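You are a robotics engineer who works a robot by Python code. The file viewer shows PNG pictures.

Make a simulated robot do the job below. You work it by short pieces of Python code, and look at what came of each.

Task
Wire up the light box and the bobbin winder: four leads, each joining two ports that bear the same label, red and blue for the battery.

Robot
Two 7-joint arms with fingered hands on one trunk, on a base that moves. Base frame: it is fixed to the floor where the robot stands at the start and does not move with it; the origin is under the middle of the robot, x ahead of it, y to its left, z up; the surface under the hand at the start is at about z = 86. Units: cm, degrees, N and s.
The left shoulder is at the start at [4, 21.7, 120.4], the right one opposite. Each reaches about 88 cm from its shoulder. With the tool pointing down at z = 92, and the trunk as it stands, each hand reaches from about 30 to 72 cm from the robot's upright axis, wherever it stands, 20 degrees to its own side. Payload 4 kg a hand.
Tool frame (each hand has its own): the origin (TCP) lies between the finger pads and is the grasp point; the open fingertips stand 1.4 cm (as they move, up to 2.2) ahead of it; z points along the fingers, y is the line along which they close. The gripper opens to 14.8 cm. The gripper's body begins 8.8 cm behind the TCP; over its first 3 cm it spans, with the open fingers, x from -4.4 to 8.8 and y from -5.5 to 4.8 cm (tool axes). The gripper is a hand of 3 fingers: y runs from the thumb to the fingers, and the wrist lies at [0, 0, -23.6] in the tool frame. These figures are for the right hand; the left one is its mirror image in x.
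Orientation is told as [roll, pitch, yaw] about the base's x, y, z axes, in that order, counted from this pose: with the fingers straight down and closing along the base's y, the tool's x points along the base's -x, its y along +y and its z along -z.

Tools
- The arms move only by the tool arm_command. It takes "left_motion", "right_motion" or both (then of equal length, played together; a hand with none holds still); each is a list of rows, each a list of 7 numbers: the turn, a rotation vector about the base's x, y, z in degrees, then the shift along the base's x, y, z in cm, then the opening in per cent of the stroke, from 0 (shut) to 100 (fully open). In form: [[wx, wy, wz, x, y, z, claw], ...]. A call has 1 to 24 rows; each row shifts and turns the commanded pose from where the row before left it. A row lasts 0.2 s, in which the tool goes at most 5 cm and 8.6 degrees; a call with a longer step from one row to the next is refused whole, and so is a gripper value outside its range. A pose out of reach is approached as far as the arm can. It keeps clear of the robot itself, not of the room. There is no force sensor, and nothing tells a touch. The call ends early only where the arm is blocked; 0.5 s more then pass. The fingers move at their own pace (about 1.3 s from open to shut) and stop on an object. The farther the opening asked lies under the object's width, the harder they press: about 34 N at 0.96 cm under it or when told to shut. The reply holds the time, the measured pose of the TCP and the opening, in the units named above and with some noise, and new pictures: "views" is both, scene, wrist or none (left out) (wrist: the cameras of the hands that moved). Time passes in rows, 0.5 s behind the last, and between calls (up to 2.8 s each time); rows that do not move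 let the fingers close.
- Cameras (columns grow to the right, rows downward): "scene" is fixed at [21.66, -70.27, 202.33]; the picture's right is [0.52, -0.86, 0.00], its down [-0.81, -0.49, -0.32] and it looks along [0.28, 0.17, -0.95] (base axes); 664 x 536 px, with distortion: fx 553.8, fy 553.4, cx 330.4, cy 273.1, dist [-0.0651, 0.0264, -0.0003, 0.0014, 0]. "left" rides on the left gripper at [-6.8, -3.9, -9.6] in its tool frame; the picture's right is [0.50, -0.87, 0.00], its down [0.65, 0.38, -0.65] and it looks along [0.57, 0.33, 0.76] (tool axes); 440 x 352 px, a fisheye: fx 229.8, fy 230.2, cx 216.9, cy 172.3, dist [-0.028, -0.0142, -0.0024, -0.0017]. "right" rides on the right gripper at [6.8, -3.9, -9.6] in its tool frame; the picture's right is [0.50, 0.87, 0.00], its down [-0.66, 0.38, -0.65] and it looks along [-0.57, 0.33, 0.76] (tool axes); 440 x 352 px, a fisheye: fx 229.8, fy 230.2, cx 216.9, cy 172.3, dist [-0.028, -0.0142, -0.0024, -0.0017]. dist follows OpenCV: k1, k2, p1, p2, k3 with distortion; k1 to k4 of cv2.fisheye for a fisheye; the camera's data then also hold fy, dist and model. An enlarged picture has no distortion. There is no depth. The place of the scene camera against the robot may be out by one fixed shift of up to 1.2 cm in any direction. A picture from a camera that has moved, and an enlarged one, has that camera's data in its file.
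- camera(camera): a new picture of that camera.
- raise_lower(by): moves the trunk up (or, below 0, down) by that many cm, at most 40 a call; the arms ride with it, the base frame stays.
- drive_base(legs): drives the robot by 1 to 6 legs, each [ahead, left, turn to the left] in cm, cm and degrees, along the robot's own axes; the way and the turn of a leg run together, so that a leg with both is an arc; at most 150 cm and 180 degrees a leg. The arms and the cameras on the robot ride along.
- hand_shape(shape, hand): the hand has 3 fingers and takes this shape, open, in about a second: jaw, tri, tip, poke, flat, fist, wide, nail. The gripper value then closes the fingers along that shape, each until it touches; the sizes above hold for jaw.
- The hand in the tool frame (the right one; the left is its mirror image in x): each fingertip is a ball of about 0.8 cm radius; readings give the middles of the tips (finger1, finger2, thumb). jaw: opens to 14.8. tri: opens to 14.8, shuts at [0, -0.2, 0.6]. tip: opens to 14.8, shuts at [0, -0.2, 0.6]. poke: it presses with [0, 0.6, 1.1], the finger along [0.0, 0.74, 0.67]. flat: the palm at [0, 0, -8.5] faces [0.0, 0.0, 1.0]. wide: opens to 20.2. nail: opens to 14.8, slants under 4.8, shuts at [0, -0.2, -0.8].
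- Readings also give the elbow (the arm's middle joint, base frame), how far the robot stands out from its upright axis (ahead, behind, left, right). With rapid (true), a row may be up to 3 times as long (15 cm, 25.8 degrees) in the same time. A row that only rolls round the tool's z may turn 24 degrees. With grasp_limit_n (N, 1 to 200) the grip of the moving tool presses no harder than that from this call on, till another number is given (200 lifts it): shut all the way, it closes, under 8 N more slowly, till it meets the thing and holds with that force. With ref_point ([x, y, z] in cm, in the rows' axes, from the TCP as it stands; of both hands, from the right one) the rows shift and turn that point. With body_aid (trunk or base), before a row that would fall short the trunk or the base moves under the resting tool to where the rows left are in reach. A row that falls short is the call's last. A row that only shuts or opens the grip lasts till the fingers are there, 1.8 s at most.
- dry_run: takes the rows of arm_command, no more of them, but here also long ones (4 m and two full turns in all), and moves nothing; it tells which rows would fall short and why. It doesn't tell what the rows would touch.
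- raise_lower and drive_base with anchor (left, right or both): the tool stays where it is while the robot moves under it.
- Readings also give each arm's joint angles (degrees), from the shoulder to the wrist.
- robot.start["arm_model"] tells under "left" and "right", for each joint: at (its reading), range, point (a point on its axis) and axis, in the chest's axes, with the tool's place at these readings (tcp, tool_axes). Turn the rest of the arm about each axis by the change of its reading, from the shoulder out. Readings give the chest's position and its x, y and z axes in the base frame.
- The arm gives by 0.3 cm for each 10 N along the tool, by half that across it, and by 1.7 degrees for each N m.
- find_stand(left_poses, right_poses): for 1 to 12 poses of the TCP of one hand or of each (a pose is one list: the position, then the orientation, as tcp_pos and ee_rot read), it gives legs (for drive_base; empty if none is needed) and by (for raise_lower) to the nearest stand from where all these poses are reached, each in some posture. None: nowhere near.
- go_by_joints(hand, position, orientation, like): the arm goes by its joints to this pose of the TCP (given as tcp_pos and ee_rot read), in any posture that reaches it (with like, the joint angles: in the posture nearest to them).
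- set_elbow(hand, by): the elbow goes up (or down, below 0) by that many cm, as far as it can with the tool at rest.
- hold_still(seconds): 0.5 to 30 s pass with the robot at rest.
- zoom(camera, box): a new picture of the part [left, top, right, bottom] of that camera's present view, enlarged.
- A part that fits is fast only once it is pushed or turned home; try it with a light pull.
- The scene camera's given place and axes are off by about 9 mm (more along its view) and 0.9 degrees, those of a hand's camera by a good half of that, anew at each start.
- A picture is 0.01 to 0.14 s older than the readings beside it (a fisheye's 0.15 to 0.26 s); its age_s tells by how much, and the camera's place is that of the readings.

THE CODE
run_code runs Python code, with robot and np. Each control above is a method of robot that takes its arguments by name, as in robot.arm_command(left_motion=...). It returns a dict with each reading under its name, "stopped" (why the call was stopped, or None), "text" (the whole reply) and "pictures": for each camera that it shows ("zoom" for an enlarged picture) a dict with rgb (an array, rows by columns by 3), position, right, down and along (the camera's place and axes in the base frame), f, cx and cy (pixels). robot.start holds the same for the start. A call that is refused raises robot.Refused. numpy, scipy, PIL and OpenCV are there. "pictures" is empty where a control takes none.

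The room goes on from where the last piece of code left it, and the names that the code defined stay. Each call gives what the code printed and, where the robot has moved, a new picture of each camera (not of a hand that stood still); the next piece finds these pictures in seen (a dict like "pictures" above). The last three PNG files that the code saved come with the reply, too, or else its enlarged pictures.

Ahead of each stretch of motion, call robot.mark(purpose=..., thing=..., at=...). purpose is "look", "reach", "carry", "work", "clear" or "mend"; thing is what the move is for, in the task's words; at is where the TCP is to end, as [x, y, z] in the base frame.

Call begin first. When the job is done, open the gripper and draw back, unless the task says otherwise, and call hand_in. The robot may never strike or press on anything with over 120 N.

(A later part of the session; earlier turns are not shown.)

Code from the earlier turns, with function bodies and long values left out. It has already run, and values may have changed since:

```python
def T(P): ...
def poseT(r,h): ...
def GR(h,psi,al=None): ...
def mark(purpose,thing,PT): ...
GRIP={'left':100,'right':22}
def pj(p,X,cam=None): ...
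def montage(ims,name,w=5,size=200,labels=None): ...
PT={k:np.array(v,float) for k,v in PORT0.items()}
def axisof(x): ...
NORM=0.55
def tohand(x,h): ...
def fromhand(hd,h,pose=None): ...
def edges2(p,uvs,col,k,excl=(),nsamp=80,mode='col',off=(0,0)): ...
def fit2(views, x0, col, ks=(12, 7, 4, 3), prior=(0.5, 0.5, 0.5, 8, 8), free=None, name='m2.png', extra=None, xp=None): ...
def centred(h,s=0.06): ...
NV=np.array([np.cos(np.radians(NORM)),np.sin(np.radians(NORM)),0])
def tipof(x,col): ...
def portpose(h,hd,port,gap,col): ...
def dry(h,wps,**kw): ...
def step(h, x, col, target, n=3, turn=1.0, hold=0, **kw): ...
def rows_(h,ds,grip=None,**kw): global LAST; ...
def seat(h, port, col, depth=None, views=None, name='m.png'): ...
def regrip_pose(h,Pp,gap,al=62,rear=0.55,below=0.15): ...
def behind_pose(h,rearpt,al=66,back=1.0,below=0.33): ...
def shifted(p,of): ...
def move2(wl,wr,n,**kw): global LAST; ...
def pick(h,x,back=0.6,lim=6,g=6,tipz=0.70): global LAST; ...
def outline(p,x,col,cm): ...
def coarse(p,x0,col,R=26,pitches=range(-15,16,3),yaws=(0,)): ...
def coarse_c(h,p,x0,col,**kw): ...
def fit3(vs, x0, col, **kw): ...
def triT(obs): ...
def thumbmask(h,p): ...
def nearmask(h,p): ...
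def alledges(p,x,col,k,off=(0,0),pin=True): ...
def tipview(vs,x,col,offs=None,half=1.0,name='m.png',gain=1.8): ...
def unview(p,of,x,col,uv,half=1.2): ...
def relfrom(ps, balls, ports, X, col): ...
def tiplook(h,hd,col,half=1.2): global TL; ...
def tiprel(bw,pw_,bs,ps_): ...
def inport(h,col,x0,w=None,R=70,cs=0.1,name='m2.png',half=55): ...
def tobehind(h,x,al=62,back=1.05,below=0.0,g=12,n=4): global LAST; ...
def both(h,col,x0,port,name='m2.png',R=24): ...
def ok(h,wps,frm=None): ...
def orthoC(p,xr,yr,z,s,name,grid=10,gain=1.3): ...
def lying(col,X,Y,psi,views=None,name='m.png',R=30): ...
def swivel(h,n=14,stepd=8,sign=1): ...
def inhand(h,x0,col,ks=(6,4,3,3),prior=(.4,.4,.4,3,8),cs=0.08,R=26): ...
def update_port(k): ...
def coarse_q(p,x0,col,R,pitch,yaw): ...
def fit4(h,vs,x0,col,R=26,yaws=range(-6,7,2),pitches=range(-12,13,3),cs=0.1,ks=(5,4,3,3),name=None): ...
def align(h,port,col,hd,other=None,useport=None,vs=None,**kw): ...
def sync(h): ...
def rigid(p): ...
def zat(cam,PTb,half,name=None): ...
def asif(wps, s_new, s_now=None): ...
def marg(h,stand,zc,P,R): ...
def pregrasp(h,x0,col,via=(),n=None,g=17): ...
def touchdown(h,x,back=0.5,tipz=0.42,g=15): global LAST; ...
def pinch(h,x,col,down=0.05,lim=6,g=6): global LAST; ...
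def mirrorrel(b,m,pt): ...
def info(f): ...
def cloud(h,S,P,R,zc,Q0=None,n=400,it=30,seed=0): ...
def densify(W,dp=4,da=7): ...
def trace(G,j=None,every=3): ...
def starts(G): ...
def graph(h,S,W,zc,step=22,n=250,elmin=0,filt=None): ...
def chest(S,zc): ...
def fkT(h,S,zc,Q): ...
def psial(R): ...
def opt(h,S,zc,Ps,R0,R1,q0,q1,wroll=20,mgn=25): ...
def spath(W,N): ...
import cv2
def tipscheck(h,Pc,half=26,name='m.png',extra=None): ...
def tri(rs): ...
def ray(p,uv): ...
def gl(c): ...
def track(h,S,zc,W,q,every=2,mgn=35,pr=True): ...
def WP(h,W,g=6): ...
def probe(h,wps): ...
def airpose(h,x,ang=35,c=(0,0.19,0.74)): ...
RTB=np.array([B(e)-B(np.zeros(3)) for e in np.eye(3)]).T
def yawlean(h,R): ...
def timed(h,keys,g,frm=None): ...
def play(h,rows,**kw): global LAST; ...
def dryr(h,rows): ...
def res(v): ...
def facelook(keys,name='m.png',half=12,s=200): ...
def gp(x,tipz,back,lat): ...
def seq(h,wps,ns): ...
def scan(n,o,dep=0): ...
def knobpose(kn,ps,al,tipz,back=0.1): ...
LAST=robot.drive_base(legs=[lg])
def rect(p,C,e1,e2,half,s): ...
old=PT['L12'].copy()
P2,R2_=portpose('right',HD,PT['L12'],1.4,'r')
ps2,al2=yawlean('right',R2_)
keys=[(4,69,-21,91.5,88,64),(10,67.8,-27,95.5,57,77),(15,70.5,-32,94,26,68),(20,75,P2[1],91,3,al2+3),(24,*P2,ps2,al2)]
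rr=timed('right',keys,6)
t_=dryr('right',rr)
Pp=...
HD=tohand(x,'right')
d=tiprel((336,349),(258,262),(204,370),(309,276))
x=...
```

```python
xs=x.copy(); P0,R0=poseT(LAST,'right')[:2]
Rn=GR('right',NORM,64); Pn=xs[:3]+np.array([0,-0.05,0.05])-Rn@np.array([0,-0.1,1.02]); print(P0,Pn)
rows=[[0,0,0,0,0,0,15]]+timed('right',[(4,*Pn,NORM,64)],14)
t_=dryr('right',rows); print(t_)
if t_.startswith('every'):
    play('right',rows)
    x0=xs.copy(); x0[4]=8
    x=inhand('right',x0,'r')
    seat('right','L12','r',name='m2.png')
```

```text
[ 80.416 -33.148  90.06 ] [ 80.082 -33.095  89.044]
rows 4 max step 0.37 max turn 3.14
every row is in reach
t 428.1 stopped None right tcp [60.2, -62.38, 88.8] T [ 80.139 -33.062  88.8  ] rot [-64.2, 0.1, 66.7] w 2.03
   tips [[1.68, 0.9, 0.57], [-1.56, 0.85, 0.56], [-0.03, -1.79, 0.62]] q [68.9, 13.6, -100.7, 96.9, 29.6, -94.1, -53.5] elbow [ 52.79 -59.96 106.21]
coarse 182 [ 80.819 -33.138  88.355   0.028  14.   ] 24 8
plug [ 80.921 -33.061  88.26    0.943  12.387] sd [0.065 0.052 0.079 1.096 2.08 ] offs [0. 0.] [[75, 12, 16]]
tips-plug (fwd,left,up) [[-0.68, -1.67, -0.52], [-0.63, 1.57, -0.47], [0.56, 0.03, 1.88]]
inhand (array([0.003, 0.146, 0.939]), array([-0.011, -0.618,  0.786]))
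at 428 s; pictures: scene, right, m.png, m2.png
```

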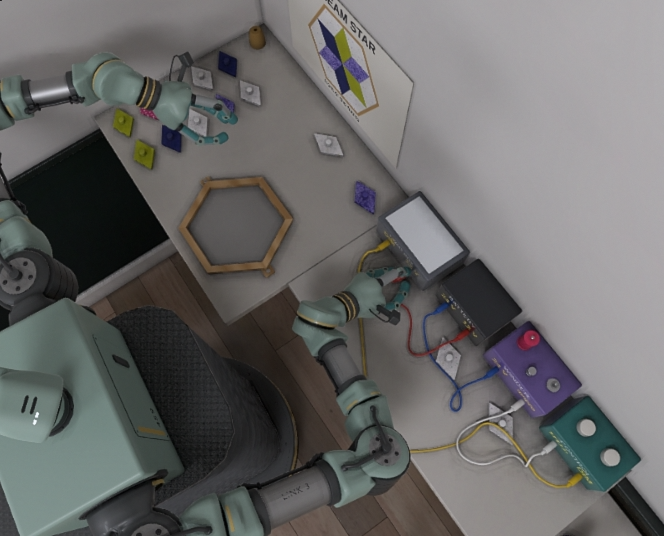

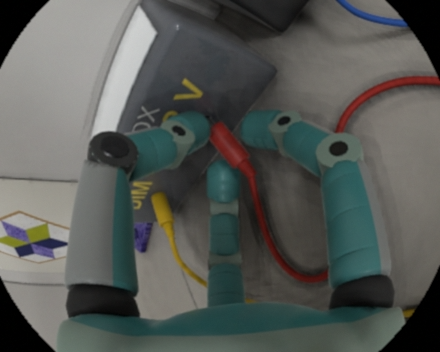

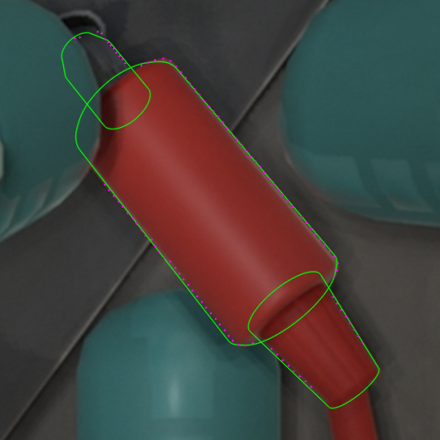

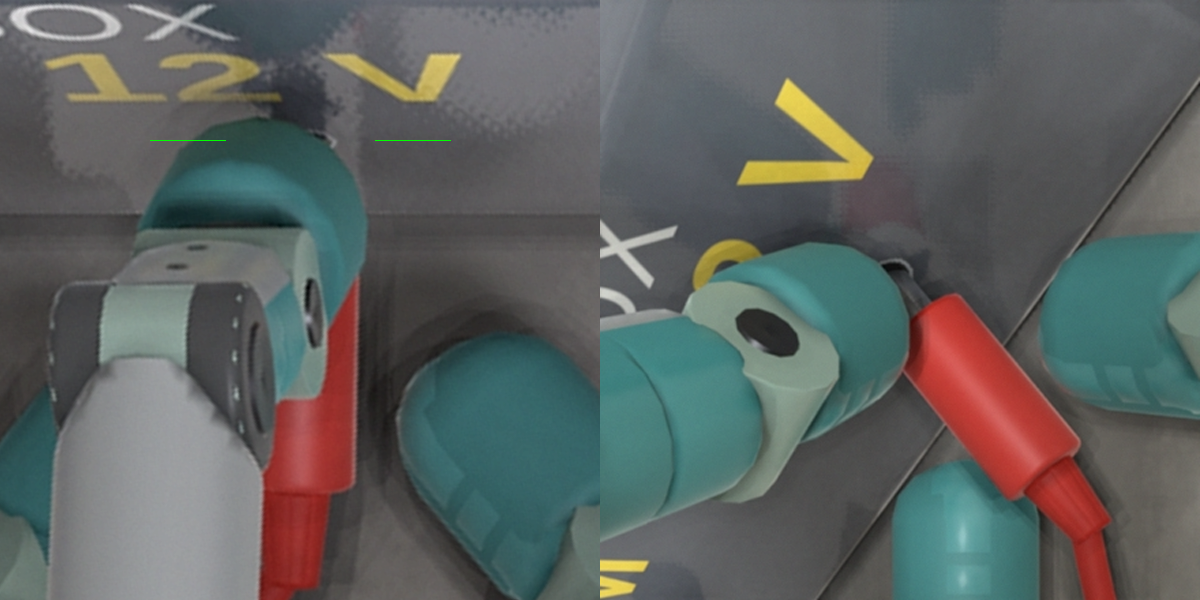

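```python
rows_('right',[(0,0,-0.2,15),(0,0,0,10),(0,0,0,4)],grasp_limit_n=9)
x0=x.copy(); x0[4]=8
x=inhand('right',x0,'r')
seat('right','L12','r',name='m2.png')
```

```text
t 429.4 stopped None right tcp [60.3, -62.34, 88.63] T [ 80.214 -32.985  88.63 ] rot [-64.2, 0.1, 66.7] w 1.58
   tips [[1.08, 0.59, 0.49], [-1.29, 0.67, 0.52], [-0.05, -1.23, 0.46]] q [68.8, 13.5, -100.8, 96.6, 29.4, -93.9, -53.5] elbow [ 52.818 -59.85  106.22 ]
   asked [ 0.   0.  -0.2] went [ 0.076  0.076 -0.17 ] turn [0. 0. 0.]
coarse 129 [ 80.956 -33.015  88.326   0.943  14.   ] -6 0
plug [ 81.079 -32.929  88.166  -1.238  15.877] sd [0.061 0.049 0.068 1.07  1.67 ] offs [ 0. -0.] [[38, 11, 18]]
tips-plug (fwd,left,up) [[-0.65, -1.15, -0.28], [-0.72, 1.22, -0.37], [0.09, 0.0, 1.37]]
inhand (array([-0.052,  0.041,  0.98 ]), array([ 0.026, -0.665,  0.747]))
at 429 s; pictures: scene, right, m.png, m2.png
```

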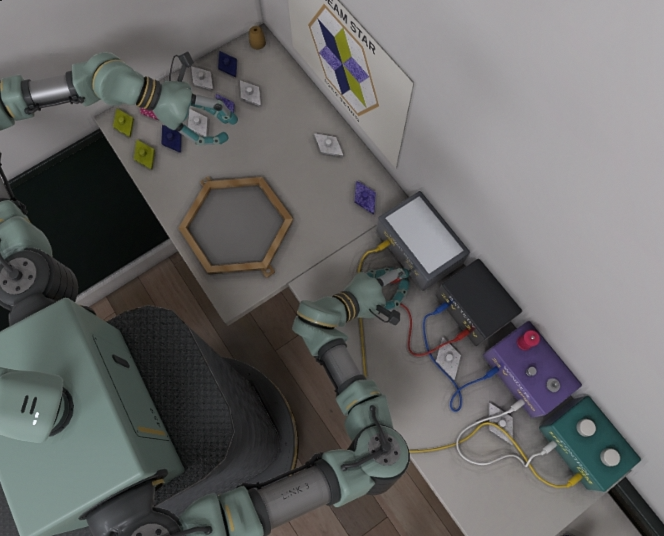

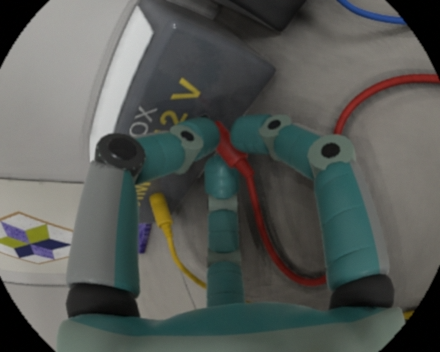

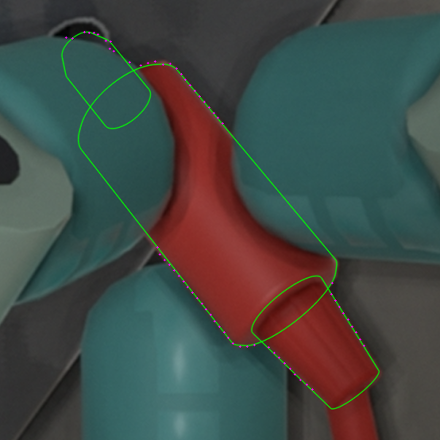

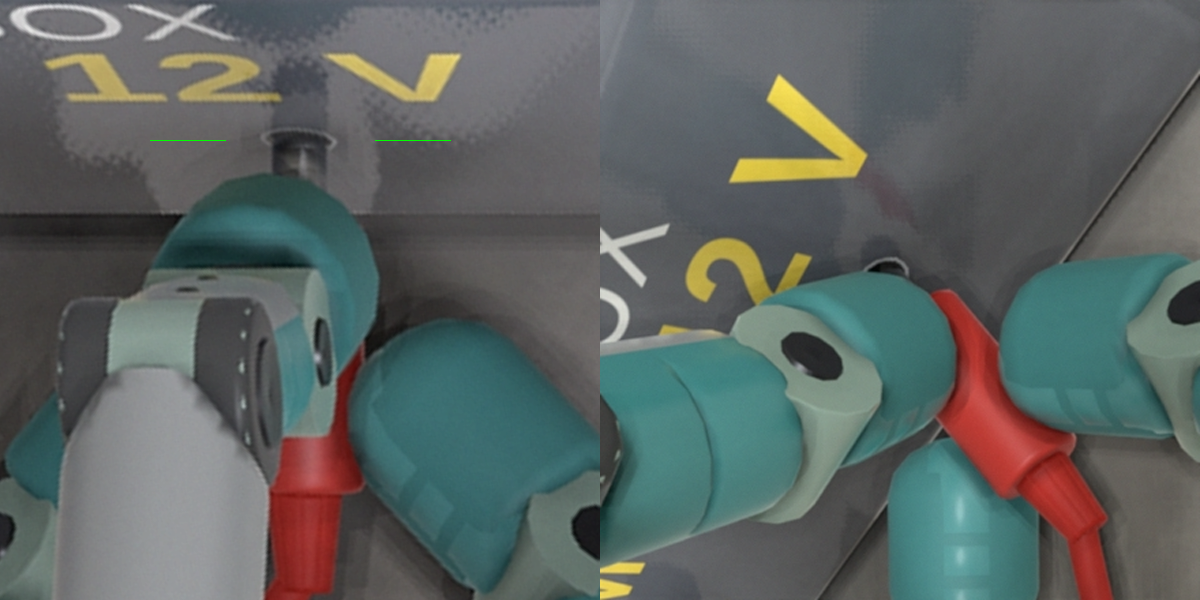

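```python
tp=tipof(x,'r'); print('tip',tp,'port',Pp)
P0,R0=poseT(LAST,'right')[:2]
mouth=tp-axisof(x)*0.27
cen=mouth+NV*(0.27+0.06)-NV*2.25
Rn=GR('right',NORM+1.0,57); Pn=cen-Rn@np.array([-0.05,0.0,0.98]); print(P0,Pn)
rows=timed('right',[(5,*Pn,NORM+1.0,57)],4); t_=dryr('right',rows); print(t_)
if t_.startswith('every'):
    play('right',rows)
    x0=np.r_[cen,0.5,2]
    x=inhand('right',x0,'r')
    seat('right','L12','r',name='m2.png')
```

```text
tip [ 83.239 -32.976  88.781] port [ 82.999 -32.988  88.991]
[ 80.214 -32.985  88.63 ] [ 80.24  -33.061  89.241]
rows 5 max step 0.18 max turn 2.16
every row is in reach
t 431.1 stopped None right tcp [60.27, -62.47, 89.26] T [ 80.239 -33.116  89.26 ] rot [-57.0, 0.3, 68.0] w 1.54
   tips [[1.08, 0.59, 0.49], [-1.21, 0.55, 0.46], [-0.01, -1.01, 0.35]] q [72.4, 14.4, -99.4, 97.4, 39.2, -90.7, -59.2] elbow [ 53.275 -60.371 108.44 ]
coarse 128 [ 80.966 -33.049  88.603   0.5     8.   ] 10 2
plug [ 80.969 -33.062  88.646   0.555   7.913] sd [0.044 0.041 0.064 0.855 1.354] offs [ 0. -0.] [[34, 19, 18]]
tips-plug (fwd,left,up) [[-0.62, -1.13, -0.14], [-0.67, 1.16, -0.1], [0.11, -0.02, 1.27]]
inhand (array([-0.037,  0.117,  0.947]), array([ 0.019, -0.655,  0.756]))
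at 431 s; pictures: scene, right, m.png, m2.png
```

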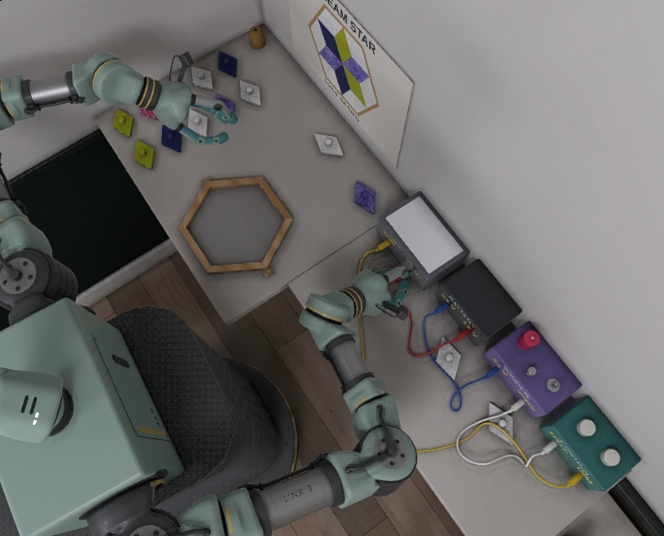

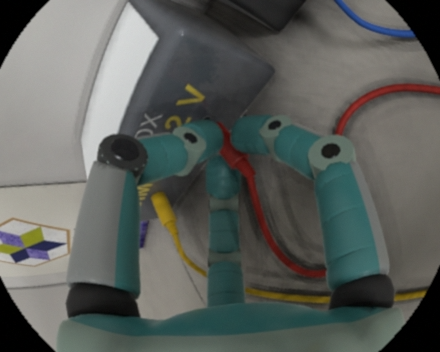

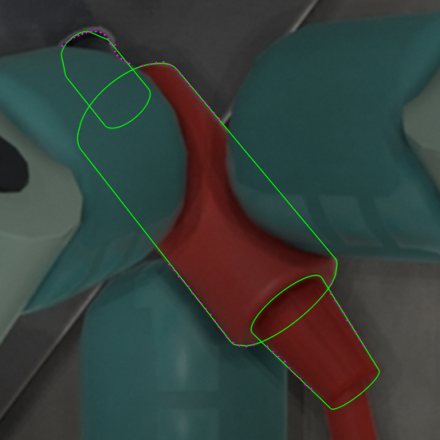

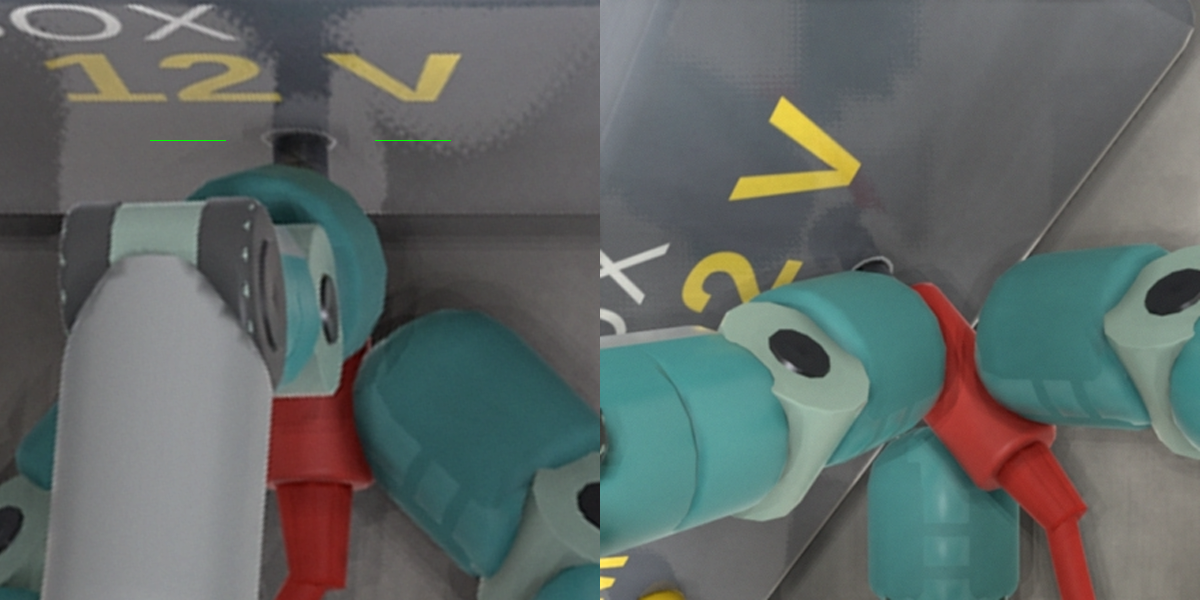

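```python
tp=tipof(x,'r'); print('tip',tp)
P0,R0=poseT(LAST,'right')[:2]
cen=tp-NV*2.25; cen[2]=tp[2]-0.03
Rn=GR('right',NORM+1.2,49.5); Pn=cen-Rn@np.array([-0.045,0.06,0.96]); print(P0,Pn)
rows=timed('right',[(4,*Pn,NORM+1.2,49.5)],4)
f_=RTB@NV
rows+=[[0,0,0,*map(float,f_*s_),4] for s_ in (0.15,0.2,0.2,0.15)]
t_=dryr('right',rows); print(t_)
if t_.startswith('every'):
    play('right',rows,grasp_limit_n=13)
    x0=np.r_[cen+NV*0.35,0.5,1]
    x=inhand('right',x0,'r')
    seat('right','L12','r',name='m2.png')
```

```text
tip [ 83.194 -33.041  88.955]
[ 80.239 -33.116  89.26 ] [ 80.255 -33.128  89.594]
rows 4 max step 0.12 max turn 2.58
every row is in reach
t 433.1 stopped None right tcp [60.78, -62.77, 89.6] T [ 80.826 -33.187  89.6  ] rot [-49.6, -0.1, 68.2] w 1.53
   tips [[1.12, 0.68, 0.34], [-1.22, 0.64, 0.37], [0.04, -0.9, 0.29]] q [75.6, 14.0, -97.7, 94.4, 49.8, -87.2, -65.5] elbow [ 54.119 -60.155 110.64 ]
coarse 118 [ 81.38  -33.14   88.918   0.5     4.   ] 0 -8
plug [ 81.392 -33.104  88.859   0.558   3.266] sd [0.045 0.054 0.086 1.155 1.837] offs [-0.  0.] [[31, 14, 18]]
tips-plug (fwd,left,up) [[-0.72, -1.2, 0.0], [-0.73, 1.14, 0.02], [0.24, -0.1, 1.24]]
inhand (array([-0.064,  0.196,  0.912]), array([ 0.022, -0.69 ,  0.723]))
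at 433 s; pictures: scene, right, m.png, m2.png
```

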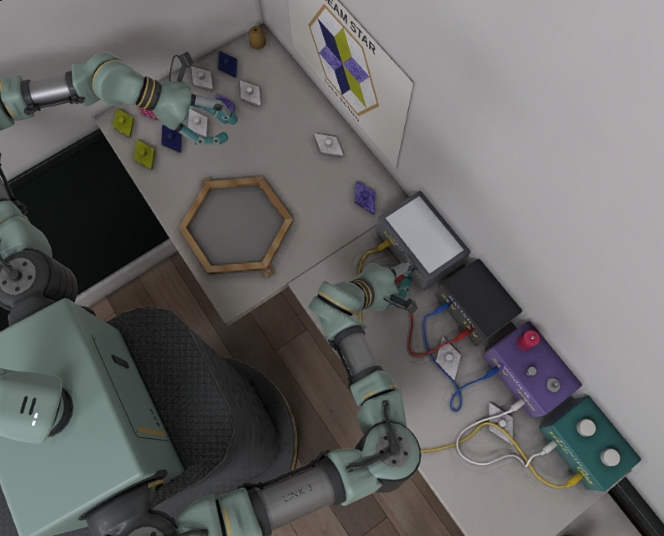

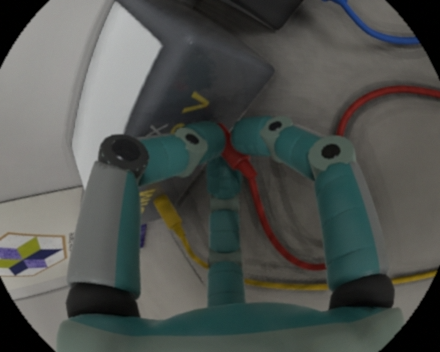

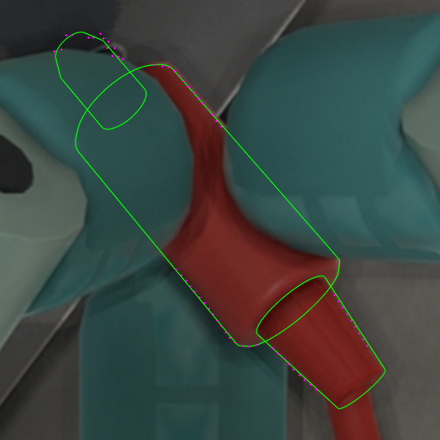

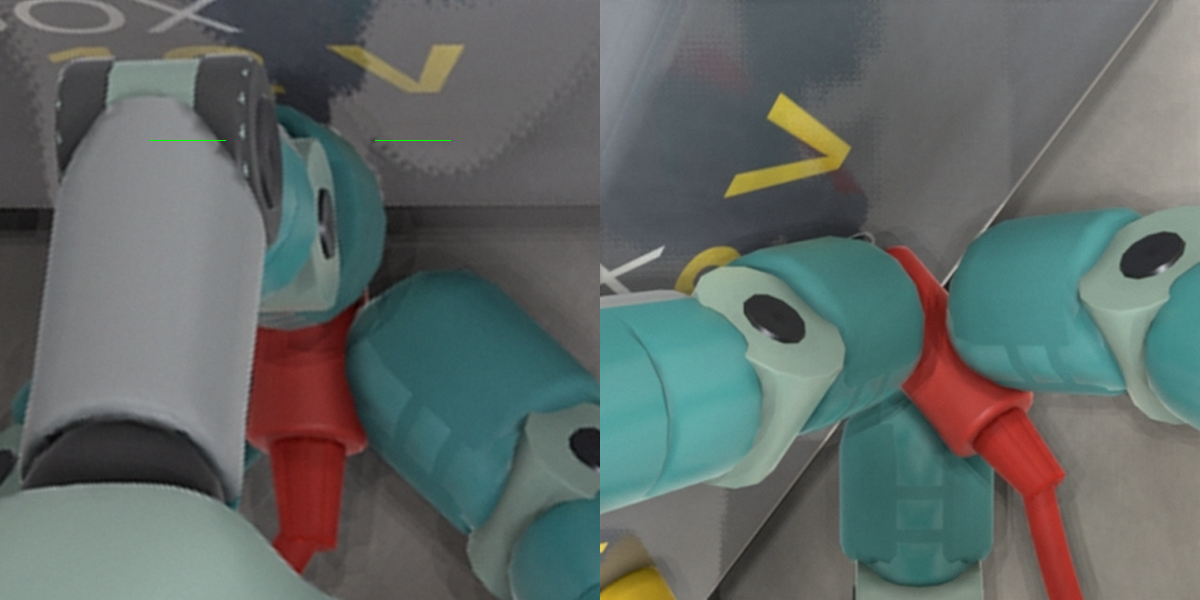

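```python
rows_('right',[(0.1,0,0.08,4),(0.15,0,0.05,4),(0.2,0,0,4),(0.2,0,0,4)],grasp_limit_n=15)
x0=x.copy(); x0[0]+=0.3
x=inhand('right',x0,'r')
seat('right','L12','r',name='m2.png')
```

```text
t 434.5 stopped None right tcp [61.25, -62.98, 89.77] T [ 81.341 -33.191  89.77 ] rot [-49.5, -0.2, 68.2] w 1.47
   tips [[1.1, 0.64, 0.4], [-1.22, 0.64, 0.37], [0.03, -0.77, 0.3]] q [75.9, 13.7, -97.6, 93.1, 49.9, -86.0, -66.5] elbow [ 54.206 -59.778 110.63 ]
   asked [0.65 0.   0.13] went [ 0.515 -0.009  0.17 ] turn [0.097 0.103 0.   ]
coarse 116 [ 81.843 -33.083  88.944   0.558   0.266] -10 -6
plug [ 81.818 -33.145  89.028  -0.605   0.627] sd [0.035 0.045 0.074 1.351 2.32 ] offs [ 0. -0.] [[31, 9, 18]]
tips-plug (fwd,left,up) [[-0.54, -1.15, -0.01], [-0.66, 1.16, 0.02], [0.25, -0.05, 1.13]]
inhand (array([-0.029,  0.253,  0.845]), array([ 0.042, -0.657,  0.752]))
at 434 s; pictures: scene, right, m.png, m2.png
```

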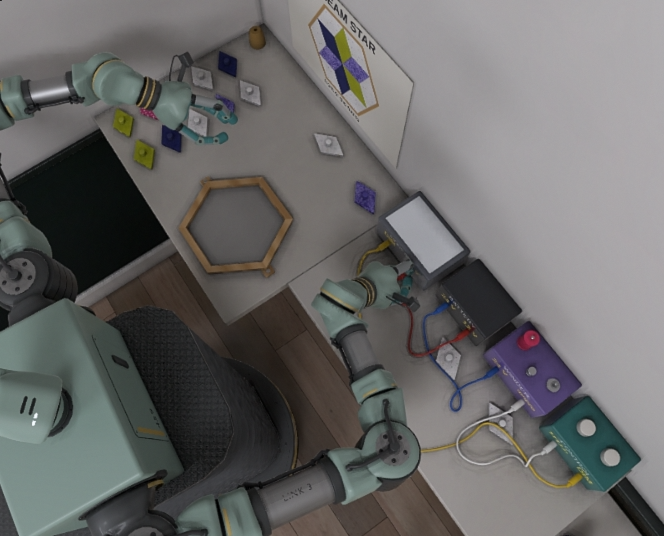

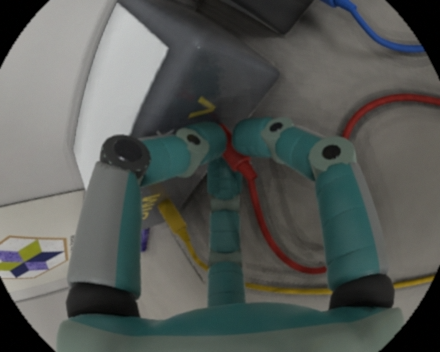

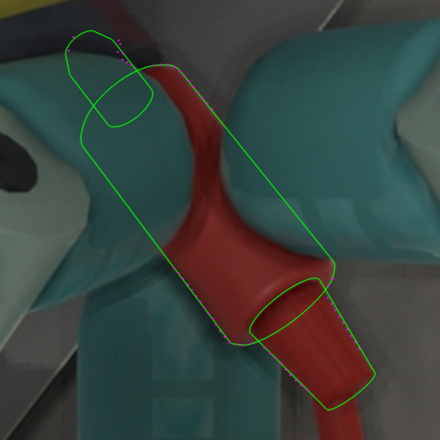

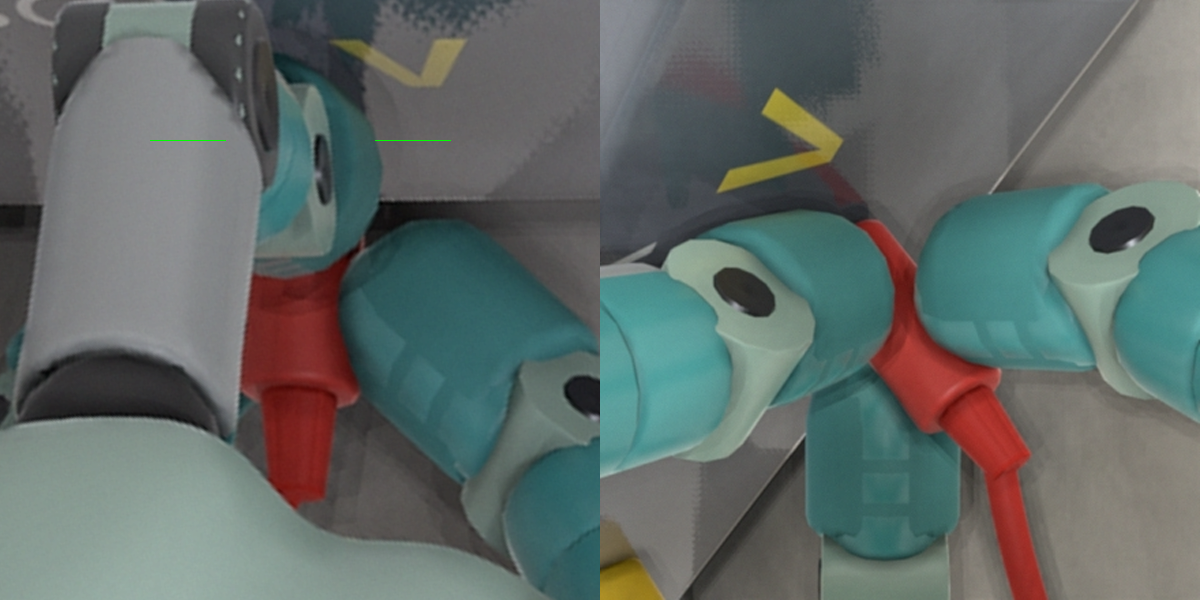

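```python
print(poseT(LAST,'right'))
mark('work','red lead, light box 12 V port',[81.7,-33.2,89.8])
r=rows_('right',[(0.15,0,0,4),(0.15,0,0,4),(0.1,0,0,4)])
print(poseT(LAST,'right'))
seat('right','L12','r')
```

```text
(array([ 81.341, -33.191,  89.77 ]), array([[ 0.031, -0.649,  0.76 ],
       [-1.   , -0.018,  0.026],
       [-0.003, -0.76 , -0.649]]))
t 435.3 stopped None right tcp [61.43, -63.04, 89.77] T [ 81.53  -33.174  89.77 ] rot [-49.1, -0.2, 68.3] w 1.47
   tips [[1.06, 0.8, 0.45], [-1.06, 0.76, 0.44], [0.03, -0.77, 0.3]] q [76.2, 13.6, -97.5, 92.2, 50.4, -85.0, -67.6] elbow [ 54.284 -59.908 110.74 ]
   asked [0.4 0.  0. ] went [0.189 0.015 0.   ] turn [-0.013  0.4    0.101]
(array([ 81.53 , -33.174,  89.77 ]), array([[ 0.033, -0.654,  0.755],
       [-0.999, -0.019,  0.027],
       [-0.003, -0.756, -0.655]]))
at 435 s; pictures: scene, m.png
```

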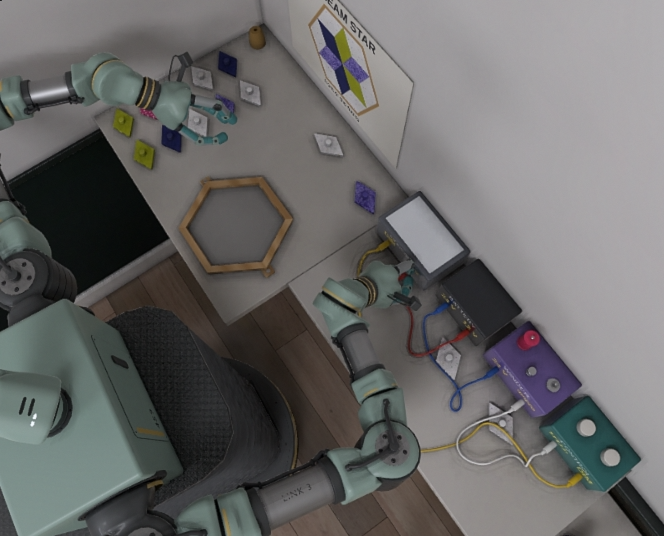

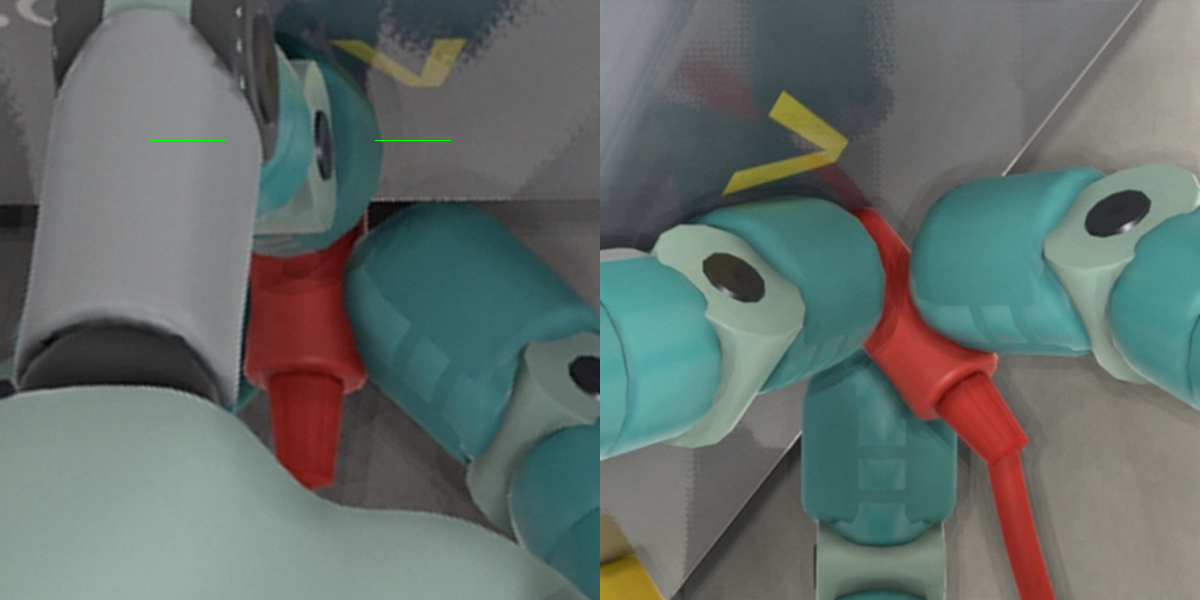

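```python
print(PT)
z=robot.zoom(camera='right',box=[150,110,270,230])
from PIL import Image
print(z['pictures'].keys())
facelook(['LDIM','L12','B24','B12'])
```

```text
{'LDIM': array([ 82.664, -25.247,  89.038]), 'L12': array([ 82.8  , -33.143,  89.076]), 'B24': array([ 84.499, -43.332,  89.103]), 'B12': array([ 84.574, -50.285,  89.066]), 'W24': array([ 84.564, -59.78 ,  89.102]), 'WSP': array([ 84.554, -67.708,  89.158]), 'CSP': array([ 84.861, -77.45 ,  89.129]), 'CDIM': array([ 84.732, -84.874,  89.145]), 'yA': array([ 70.899, -46.58 ,  86.393]), 'yB': array([ 67.061, -47.12 ,  86.415]), 'w1': array([ 69.606, -31.436,  86.429]), 'w2': array([ 66.228, -29.199,  86.397])}
dict_keys(['zoom'])
at 435 s; pictures: m.png
```

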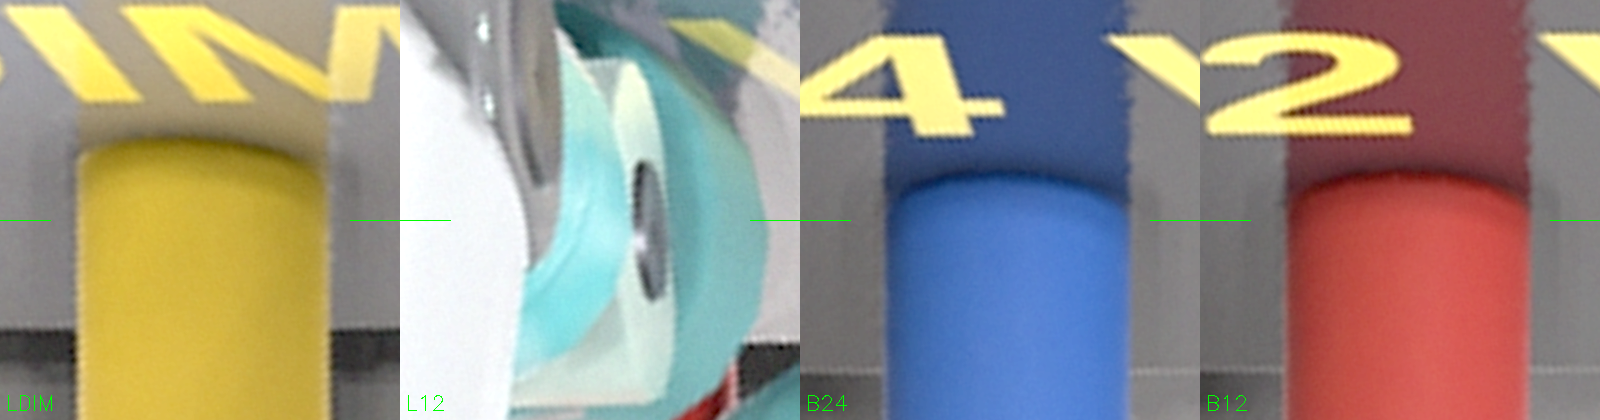

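```python
a=zat('right',PT['L12']+NV*0.1+np.array([0,0,0.4]),26)
b=zat('scene',PT['L12']-NV*2.4,10)
im1=(255*np.clip(a['rgb']/np.percentile(a['rgb'],99),0,1)**0.7).astype(np.uint8)
im2,_=rect(b,PT['L12']-NV*2.4,(0,-1,0),(-1,0,0),1.5,200); im2=np.clip(im2*1.6,0,255).astype(np.uint8)
c=zat('scene',PT['LDIM']-NV*2.4,10)
im3,_=rect(c,PT['LDIM']-NV*2.4,(0,-1,0),(-1,0,0),1.5,200); im3=np.clip(im3*1.6,0,255).astype(np.uint8)
montage([im1,im2,im3],'m.png',w=3,size=600)
```

```text
at 435 s; pictures: m.png
```

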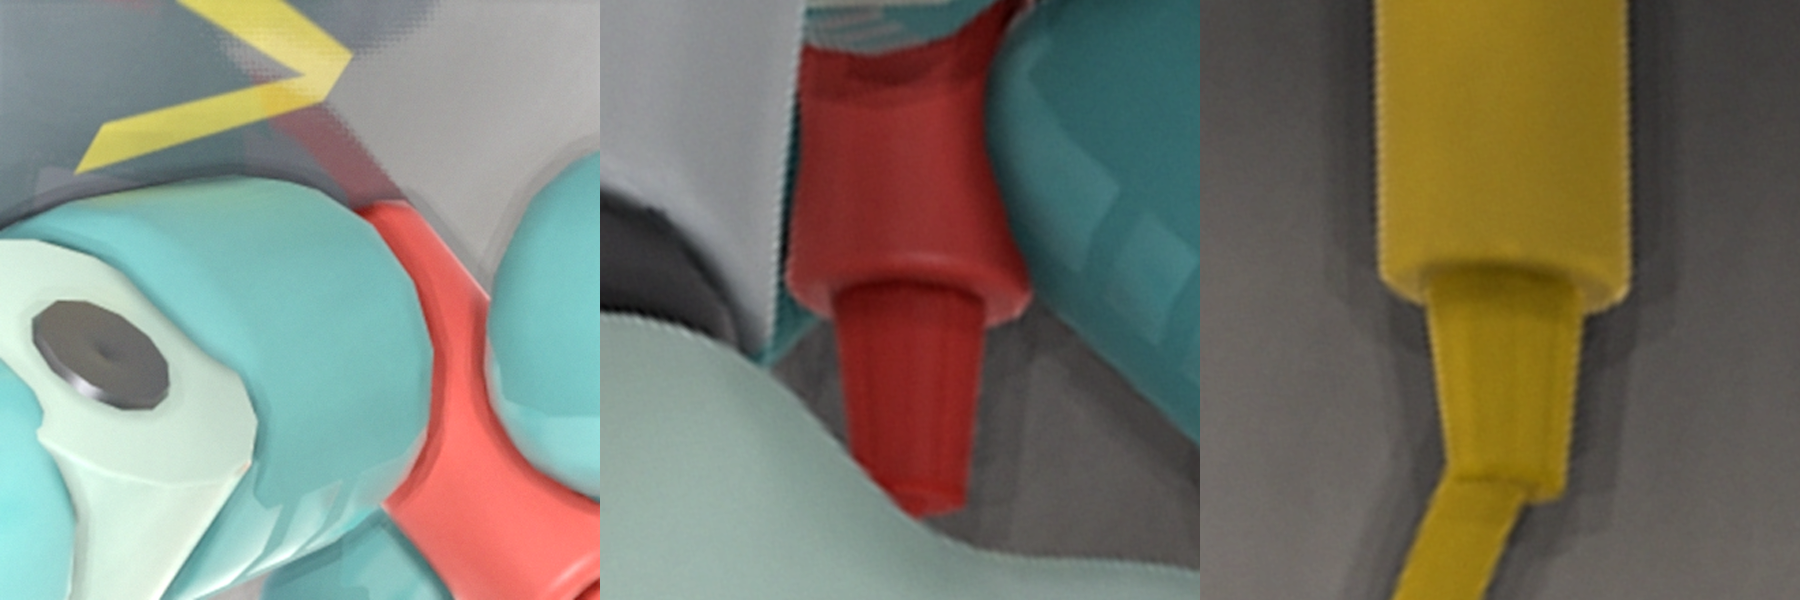

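```python
mark('work','red lead, light box 12 V port (light pull)',[81.2,-33.2,89.8])
rows_('right',[(-0.25,0,0,4),(-0.25,0,0,4),(-0.2,0,0,4)],grasp_limit_n=4)
a=zat('right',PT['L12']+NV*0.1+np.array([0,0,0.4]),26)
b=zat('scene',PT['L12']-NV*2.4,10)
im1=(255*np.clip(a['rgb']/np.percentile(a['rgb'],99),0,1)**0.7).astype(np.uint8)
im2,_=rect(b,PT['L12']-NV*2.4,(0,-1,0),(-1,0,0),1.5,200); im2=np.clip(im2*1.6,0,255).astype(np.uint8)
c=zat('scene',PT['LDIM']-NV*2.4,10)
im3,_=rect(c,PT['LDIM']-NV*2.4,(0,-1,0),(-1,0,0),1.5,200); im3=np.clip(im3*1.6,0,255).astype(np.uint8)
montage([im1,im2,im3],'m.png',w=3,size=600)
```

```text
t 436.5 stopped None right tcp [61.23, -63.01, 89.81] T [ 81.335 -33.227  89.81 ] rot [-49.4, 0.0, 68.2] w 1.6
   tips [[1.18, 0.55, 0.47], [-1.31, 0.76, 0.45], [0.02, -1.18, 0.42]] q [75.9, 13.8, -97.5, 93.5, 50.0, -86.4, -66.3] elbow [ 54.01  -60.279 110.76 ]
   asked [-0.7  0.   0. ] went [-0.196 -0.051  0.04 ] turn [-0.19  -0.306 -0.101]
at 437 s; pictures: scene, m.png
```

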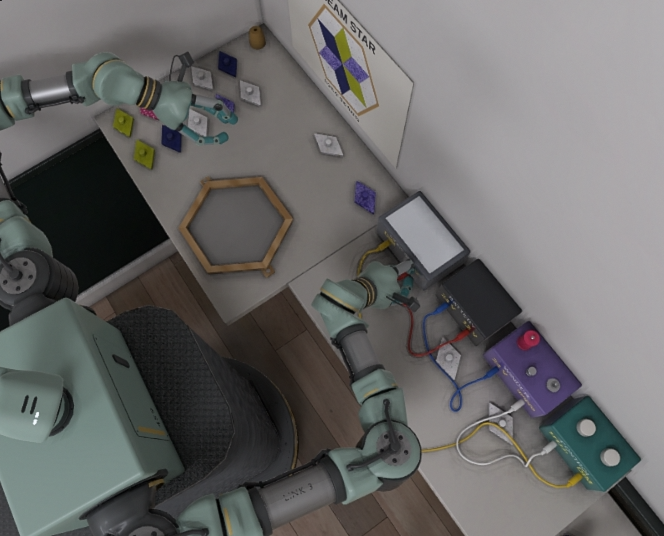

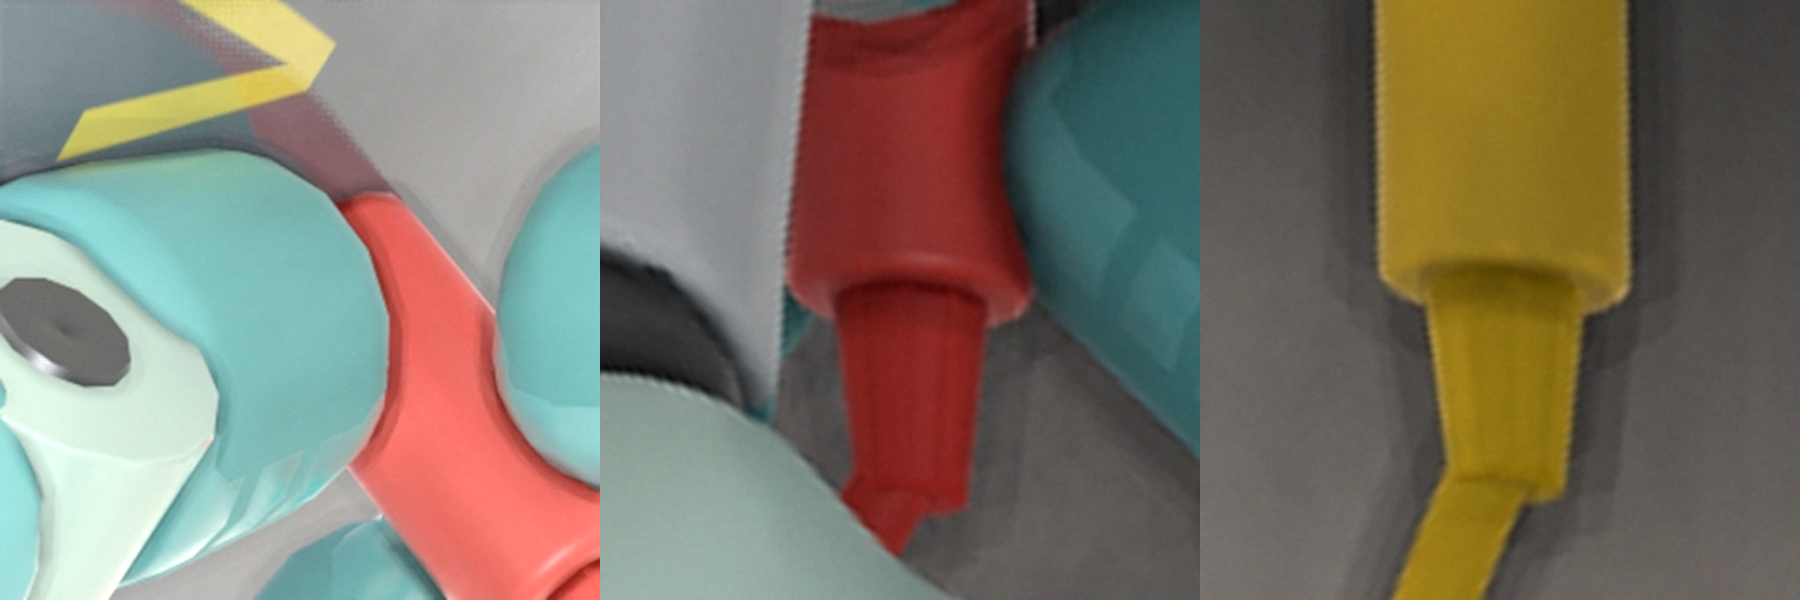

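```python
P,R=poseT(LAST,'right'); ps,al=yawlean('right',R); print(P,ps,al,NORM)
keys=[(2,P[0]-0.9,P[1],P[2]+1.6,ps,al),(4,P[0]-2.5,P[1]-0.2,P[2]+5.5,ps,al-2),(7,P[0]-8,P[1]-4,P[2]+11,ps-3,al-10),(12,62,-46,105,ps-8,al-22)]
rows=[[0,0,0,*map(float,RTB@np.array([-0.25,0,0.05])),16],[0,0,0,*map(float,RTB@np.array([-0.2,0,0.05])),18]]+timed('right',keys,18,frm=(P+np.array([-0.45,0,0.1]),R))
print(dryr('right',rows))
```

```text
[ 81.335 -33.227  89.81 ] 1.8000000000000114 49.4 0.55
rows 12 max step 3.92 max turn 3.44
every row is in reach
at 437 s; pictures: scene
```

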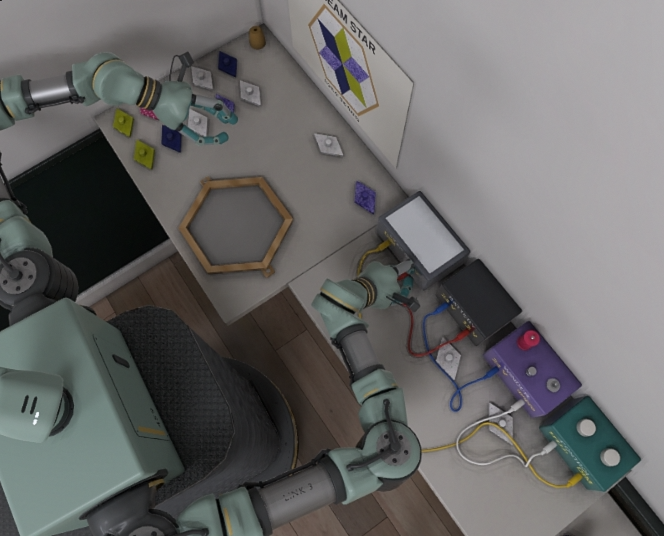

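```python
mark('clear','red lead',[62,-46,105])
rows=[[0,0,0,0,0,0,13],[0,0,0,*map(float,RTB@np.array([-0.25,0,0.05])),16],[0,0,0,*map(float,RTB@np.array([-0.2,0,0.05])),18]]+timed('right',keys,18,frm=(P+np.array([-0.45,0,0.1]),R))
for i in range(8,len(rows)): rows[i][6]=min(18+(i-7)*8,60)
play('right',rows,grasp_limit_n=15)
facelook(['LDIM','L12','B24','B12','W24','WSP','CSP','CDIM'])
```

```text
rows 12 max step 3.92 max turn 3.44
t 440.0 stopped None right tcp [38.45, -66.94, 104.9] T [ 62.034 -45.948 104.9  ] rot [-27.6, -0.3, 60.3] w 8.81
   tips [[4.53, 2.58, 0.65], [-4.53, 2.63, 0.61], [-0.01, -5.2, 0.58]] q [104.9, 35.9, -95.0, 132.8, 108.3, -107.5, -46.3] elbow [ 48.44  -72.708 127.87 ]
at 440 s; pictures: scene, right, m.png
```

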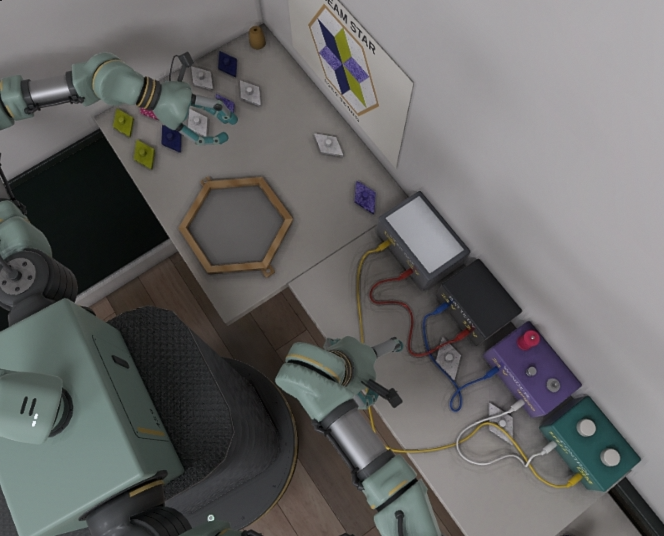

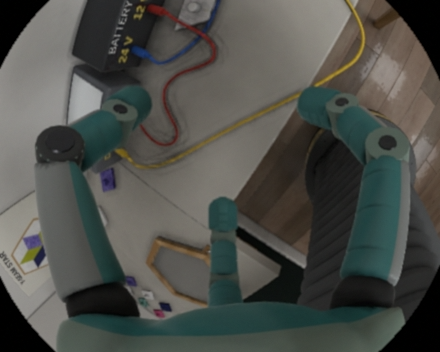

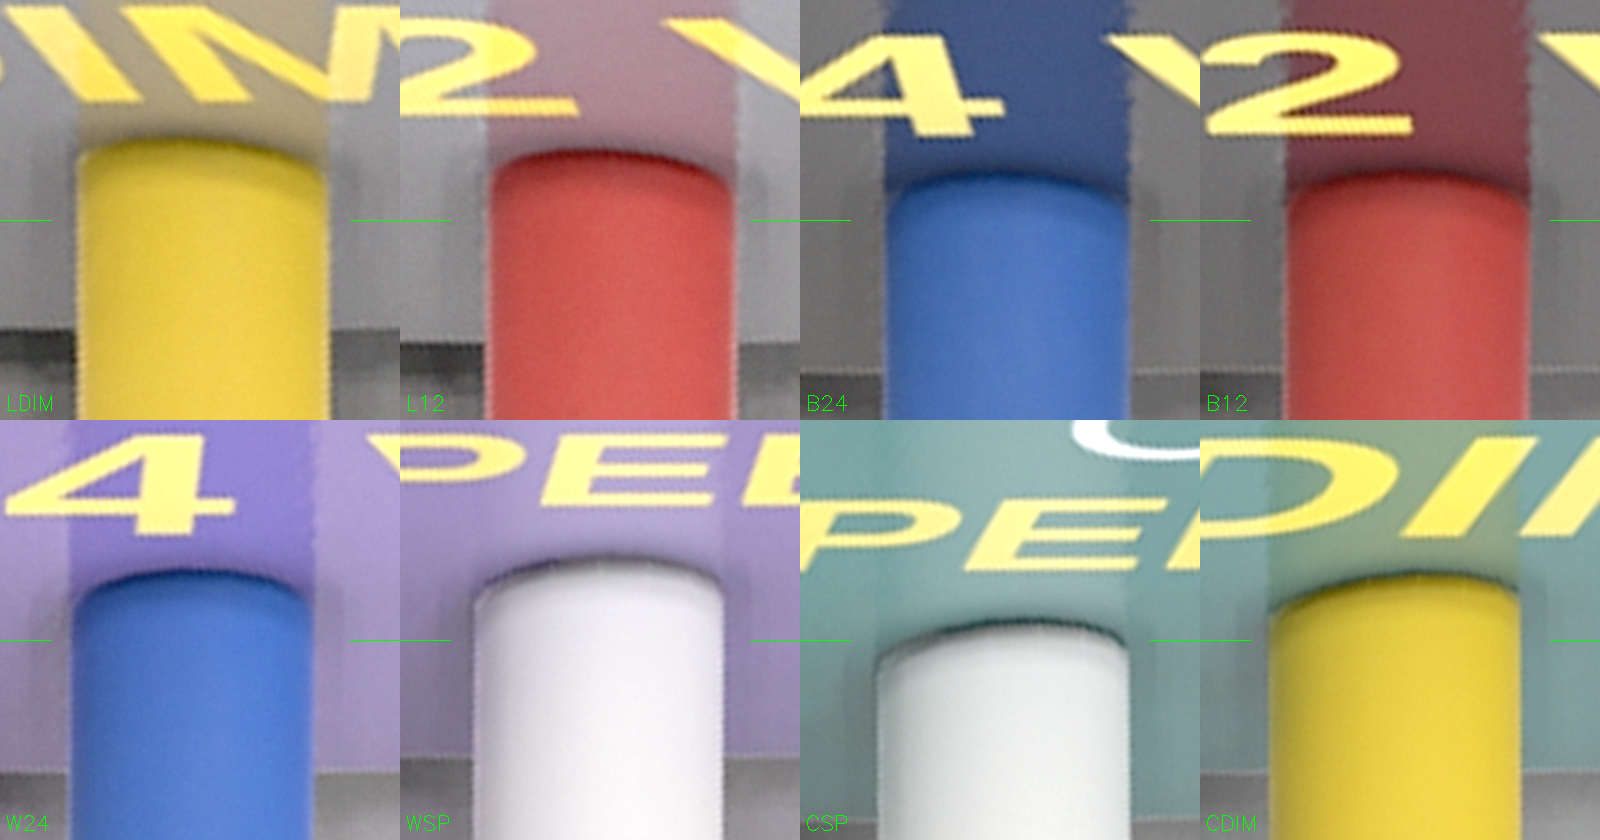

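```python
s0=robot.start['pictures']['scene']['rgb']; s1=robot.camera(camera='scene')['pictures']['scene']['rgb']
Image.fromarray(np.hstack([cv2.resize(np.clip(s*1.3,0,255).astype(np.uint8),None,fx=1.4,fy=1.4,interpolation=cv2.INTER_CUBIC) for s in (s0,s1)])).save('cmp.png')
z1=robot.zoom(camera='scene',box=[345,180,535,370])['pictures']['zoom']['rgb']
z2=robot.zoom(camera='scene',box=[440,310,650,520])['pictures']['zoom']['rgb']
Image.fromarray(np.clip(z1*1.4,0,255).astype(np.uint8)).save('z1.png'); Image.fromarray(np.clip(z2*1.4,0,255).astype(np.uint8)).save('z2.png')
print(poseT(LAST,'left')[0],GRIP)
```

```text
[ 66.25   11.691 103.14 ] {'left': 20, 'right': 60}
at 440 s; pictures: cmp.png, z1.png, z2.png
```

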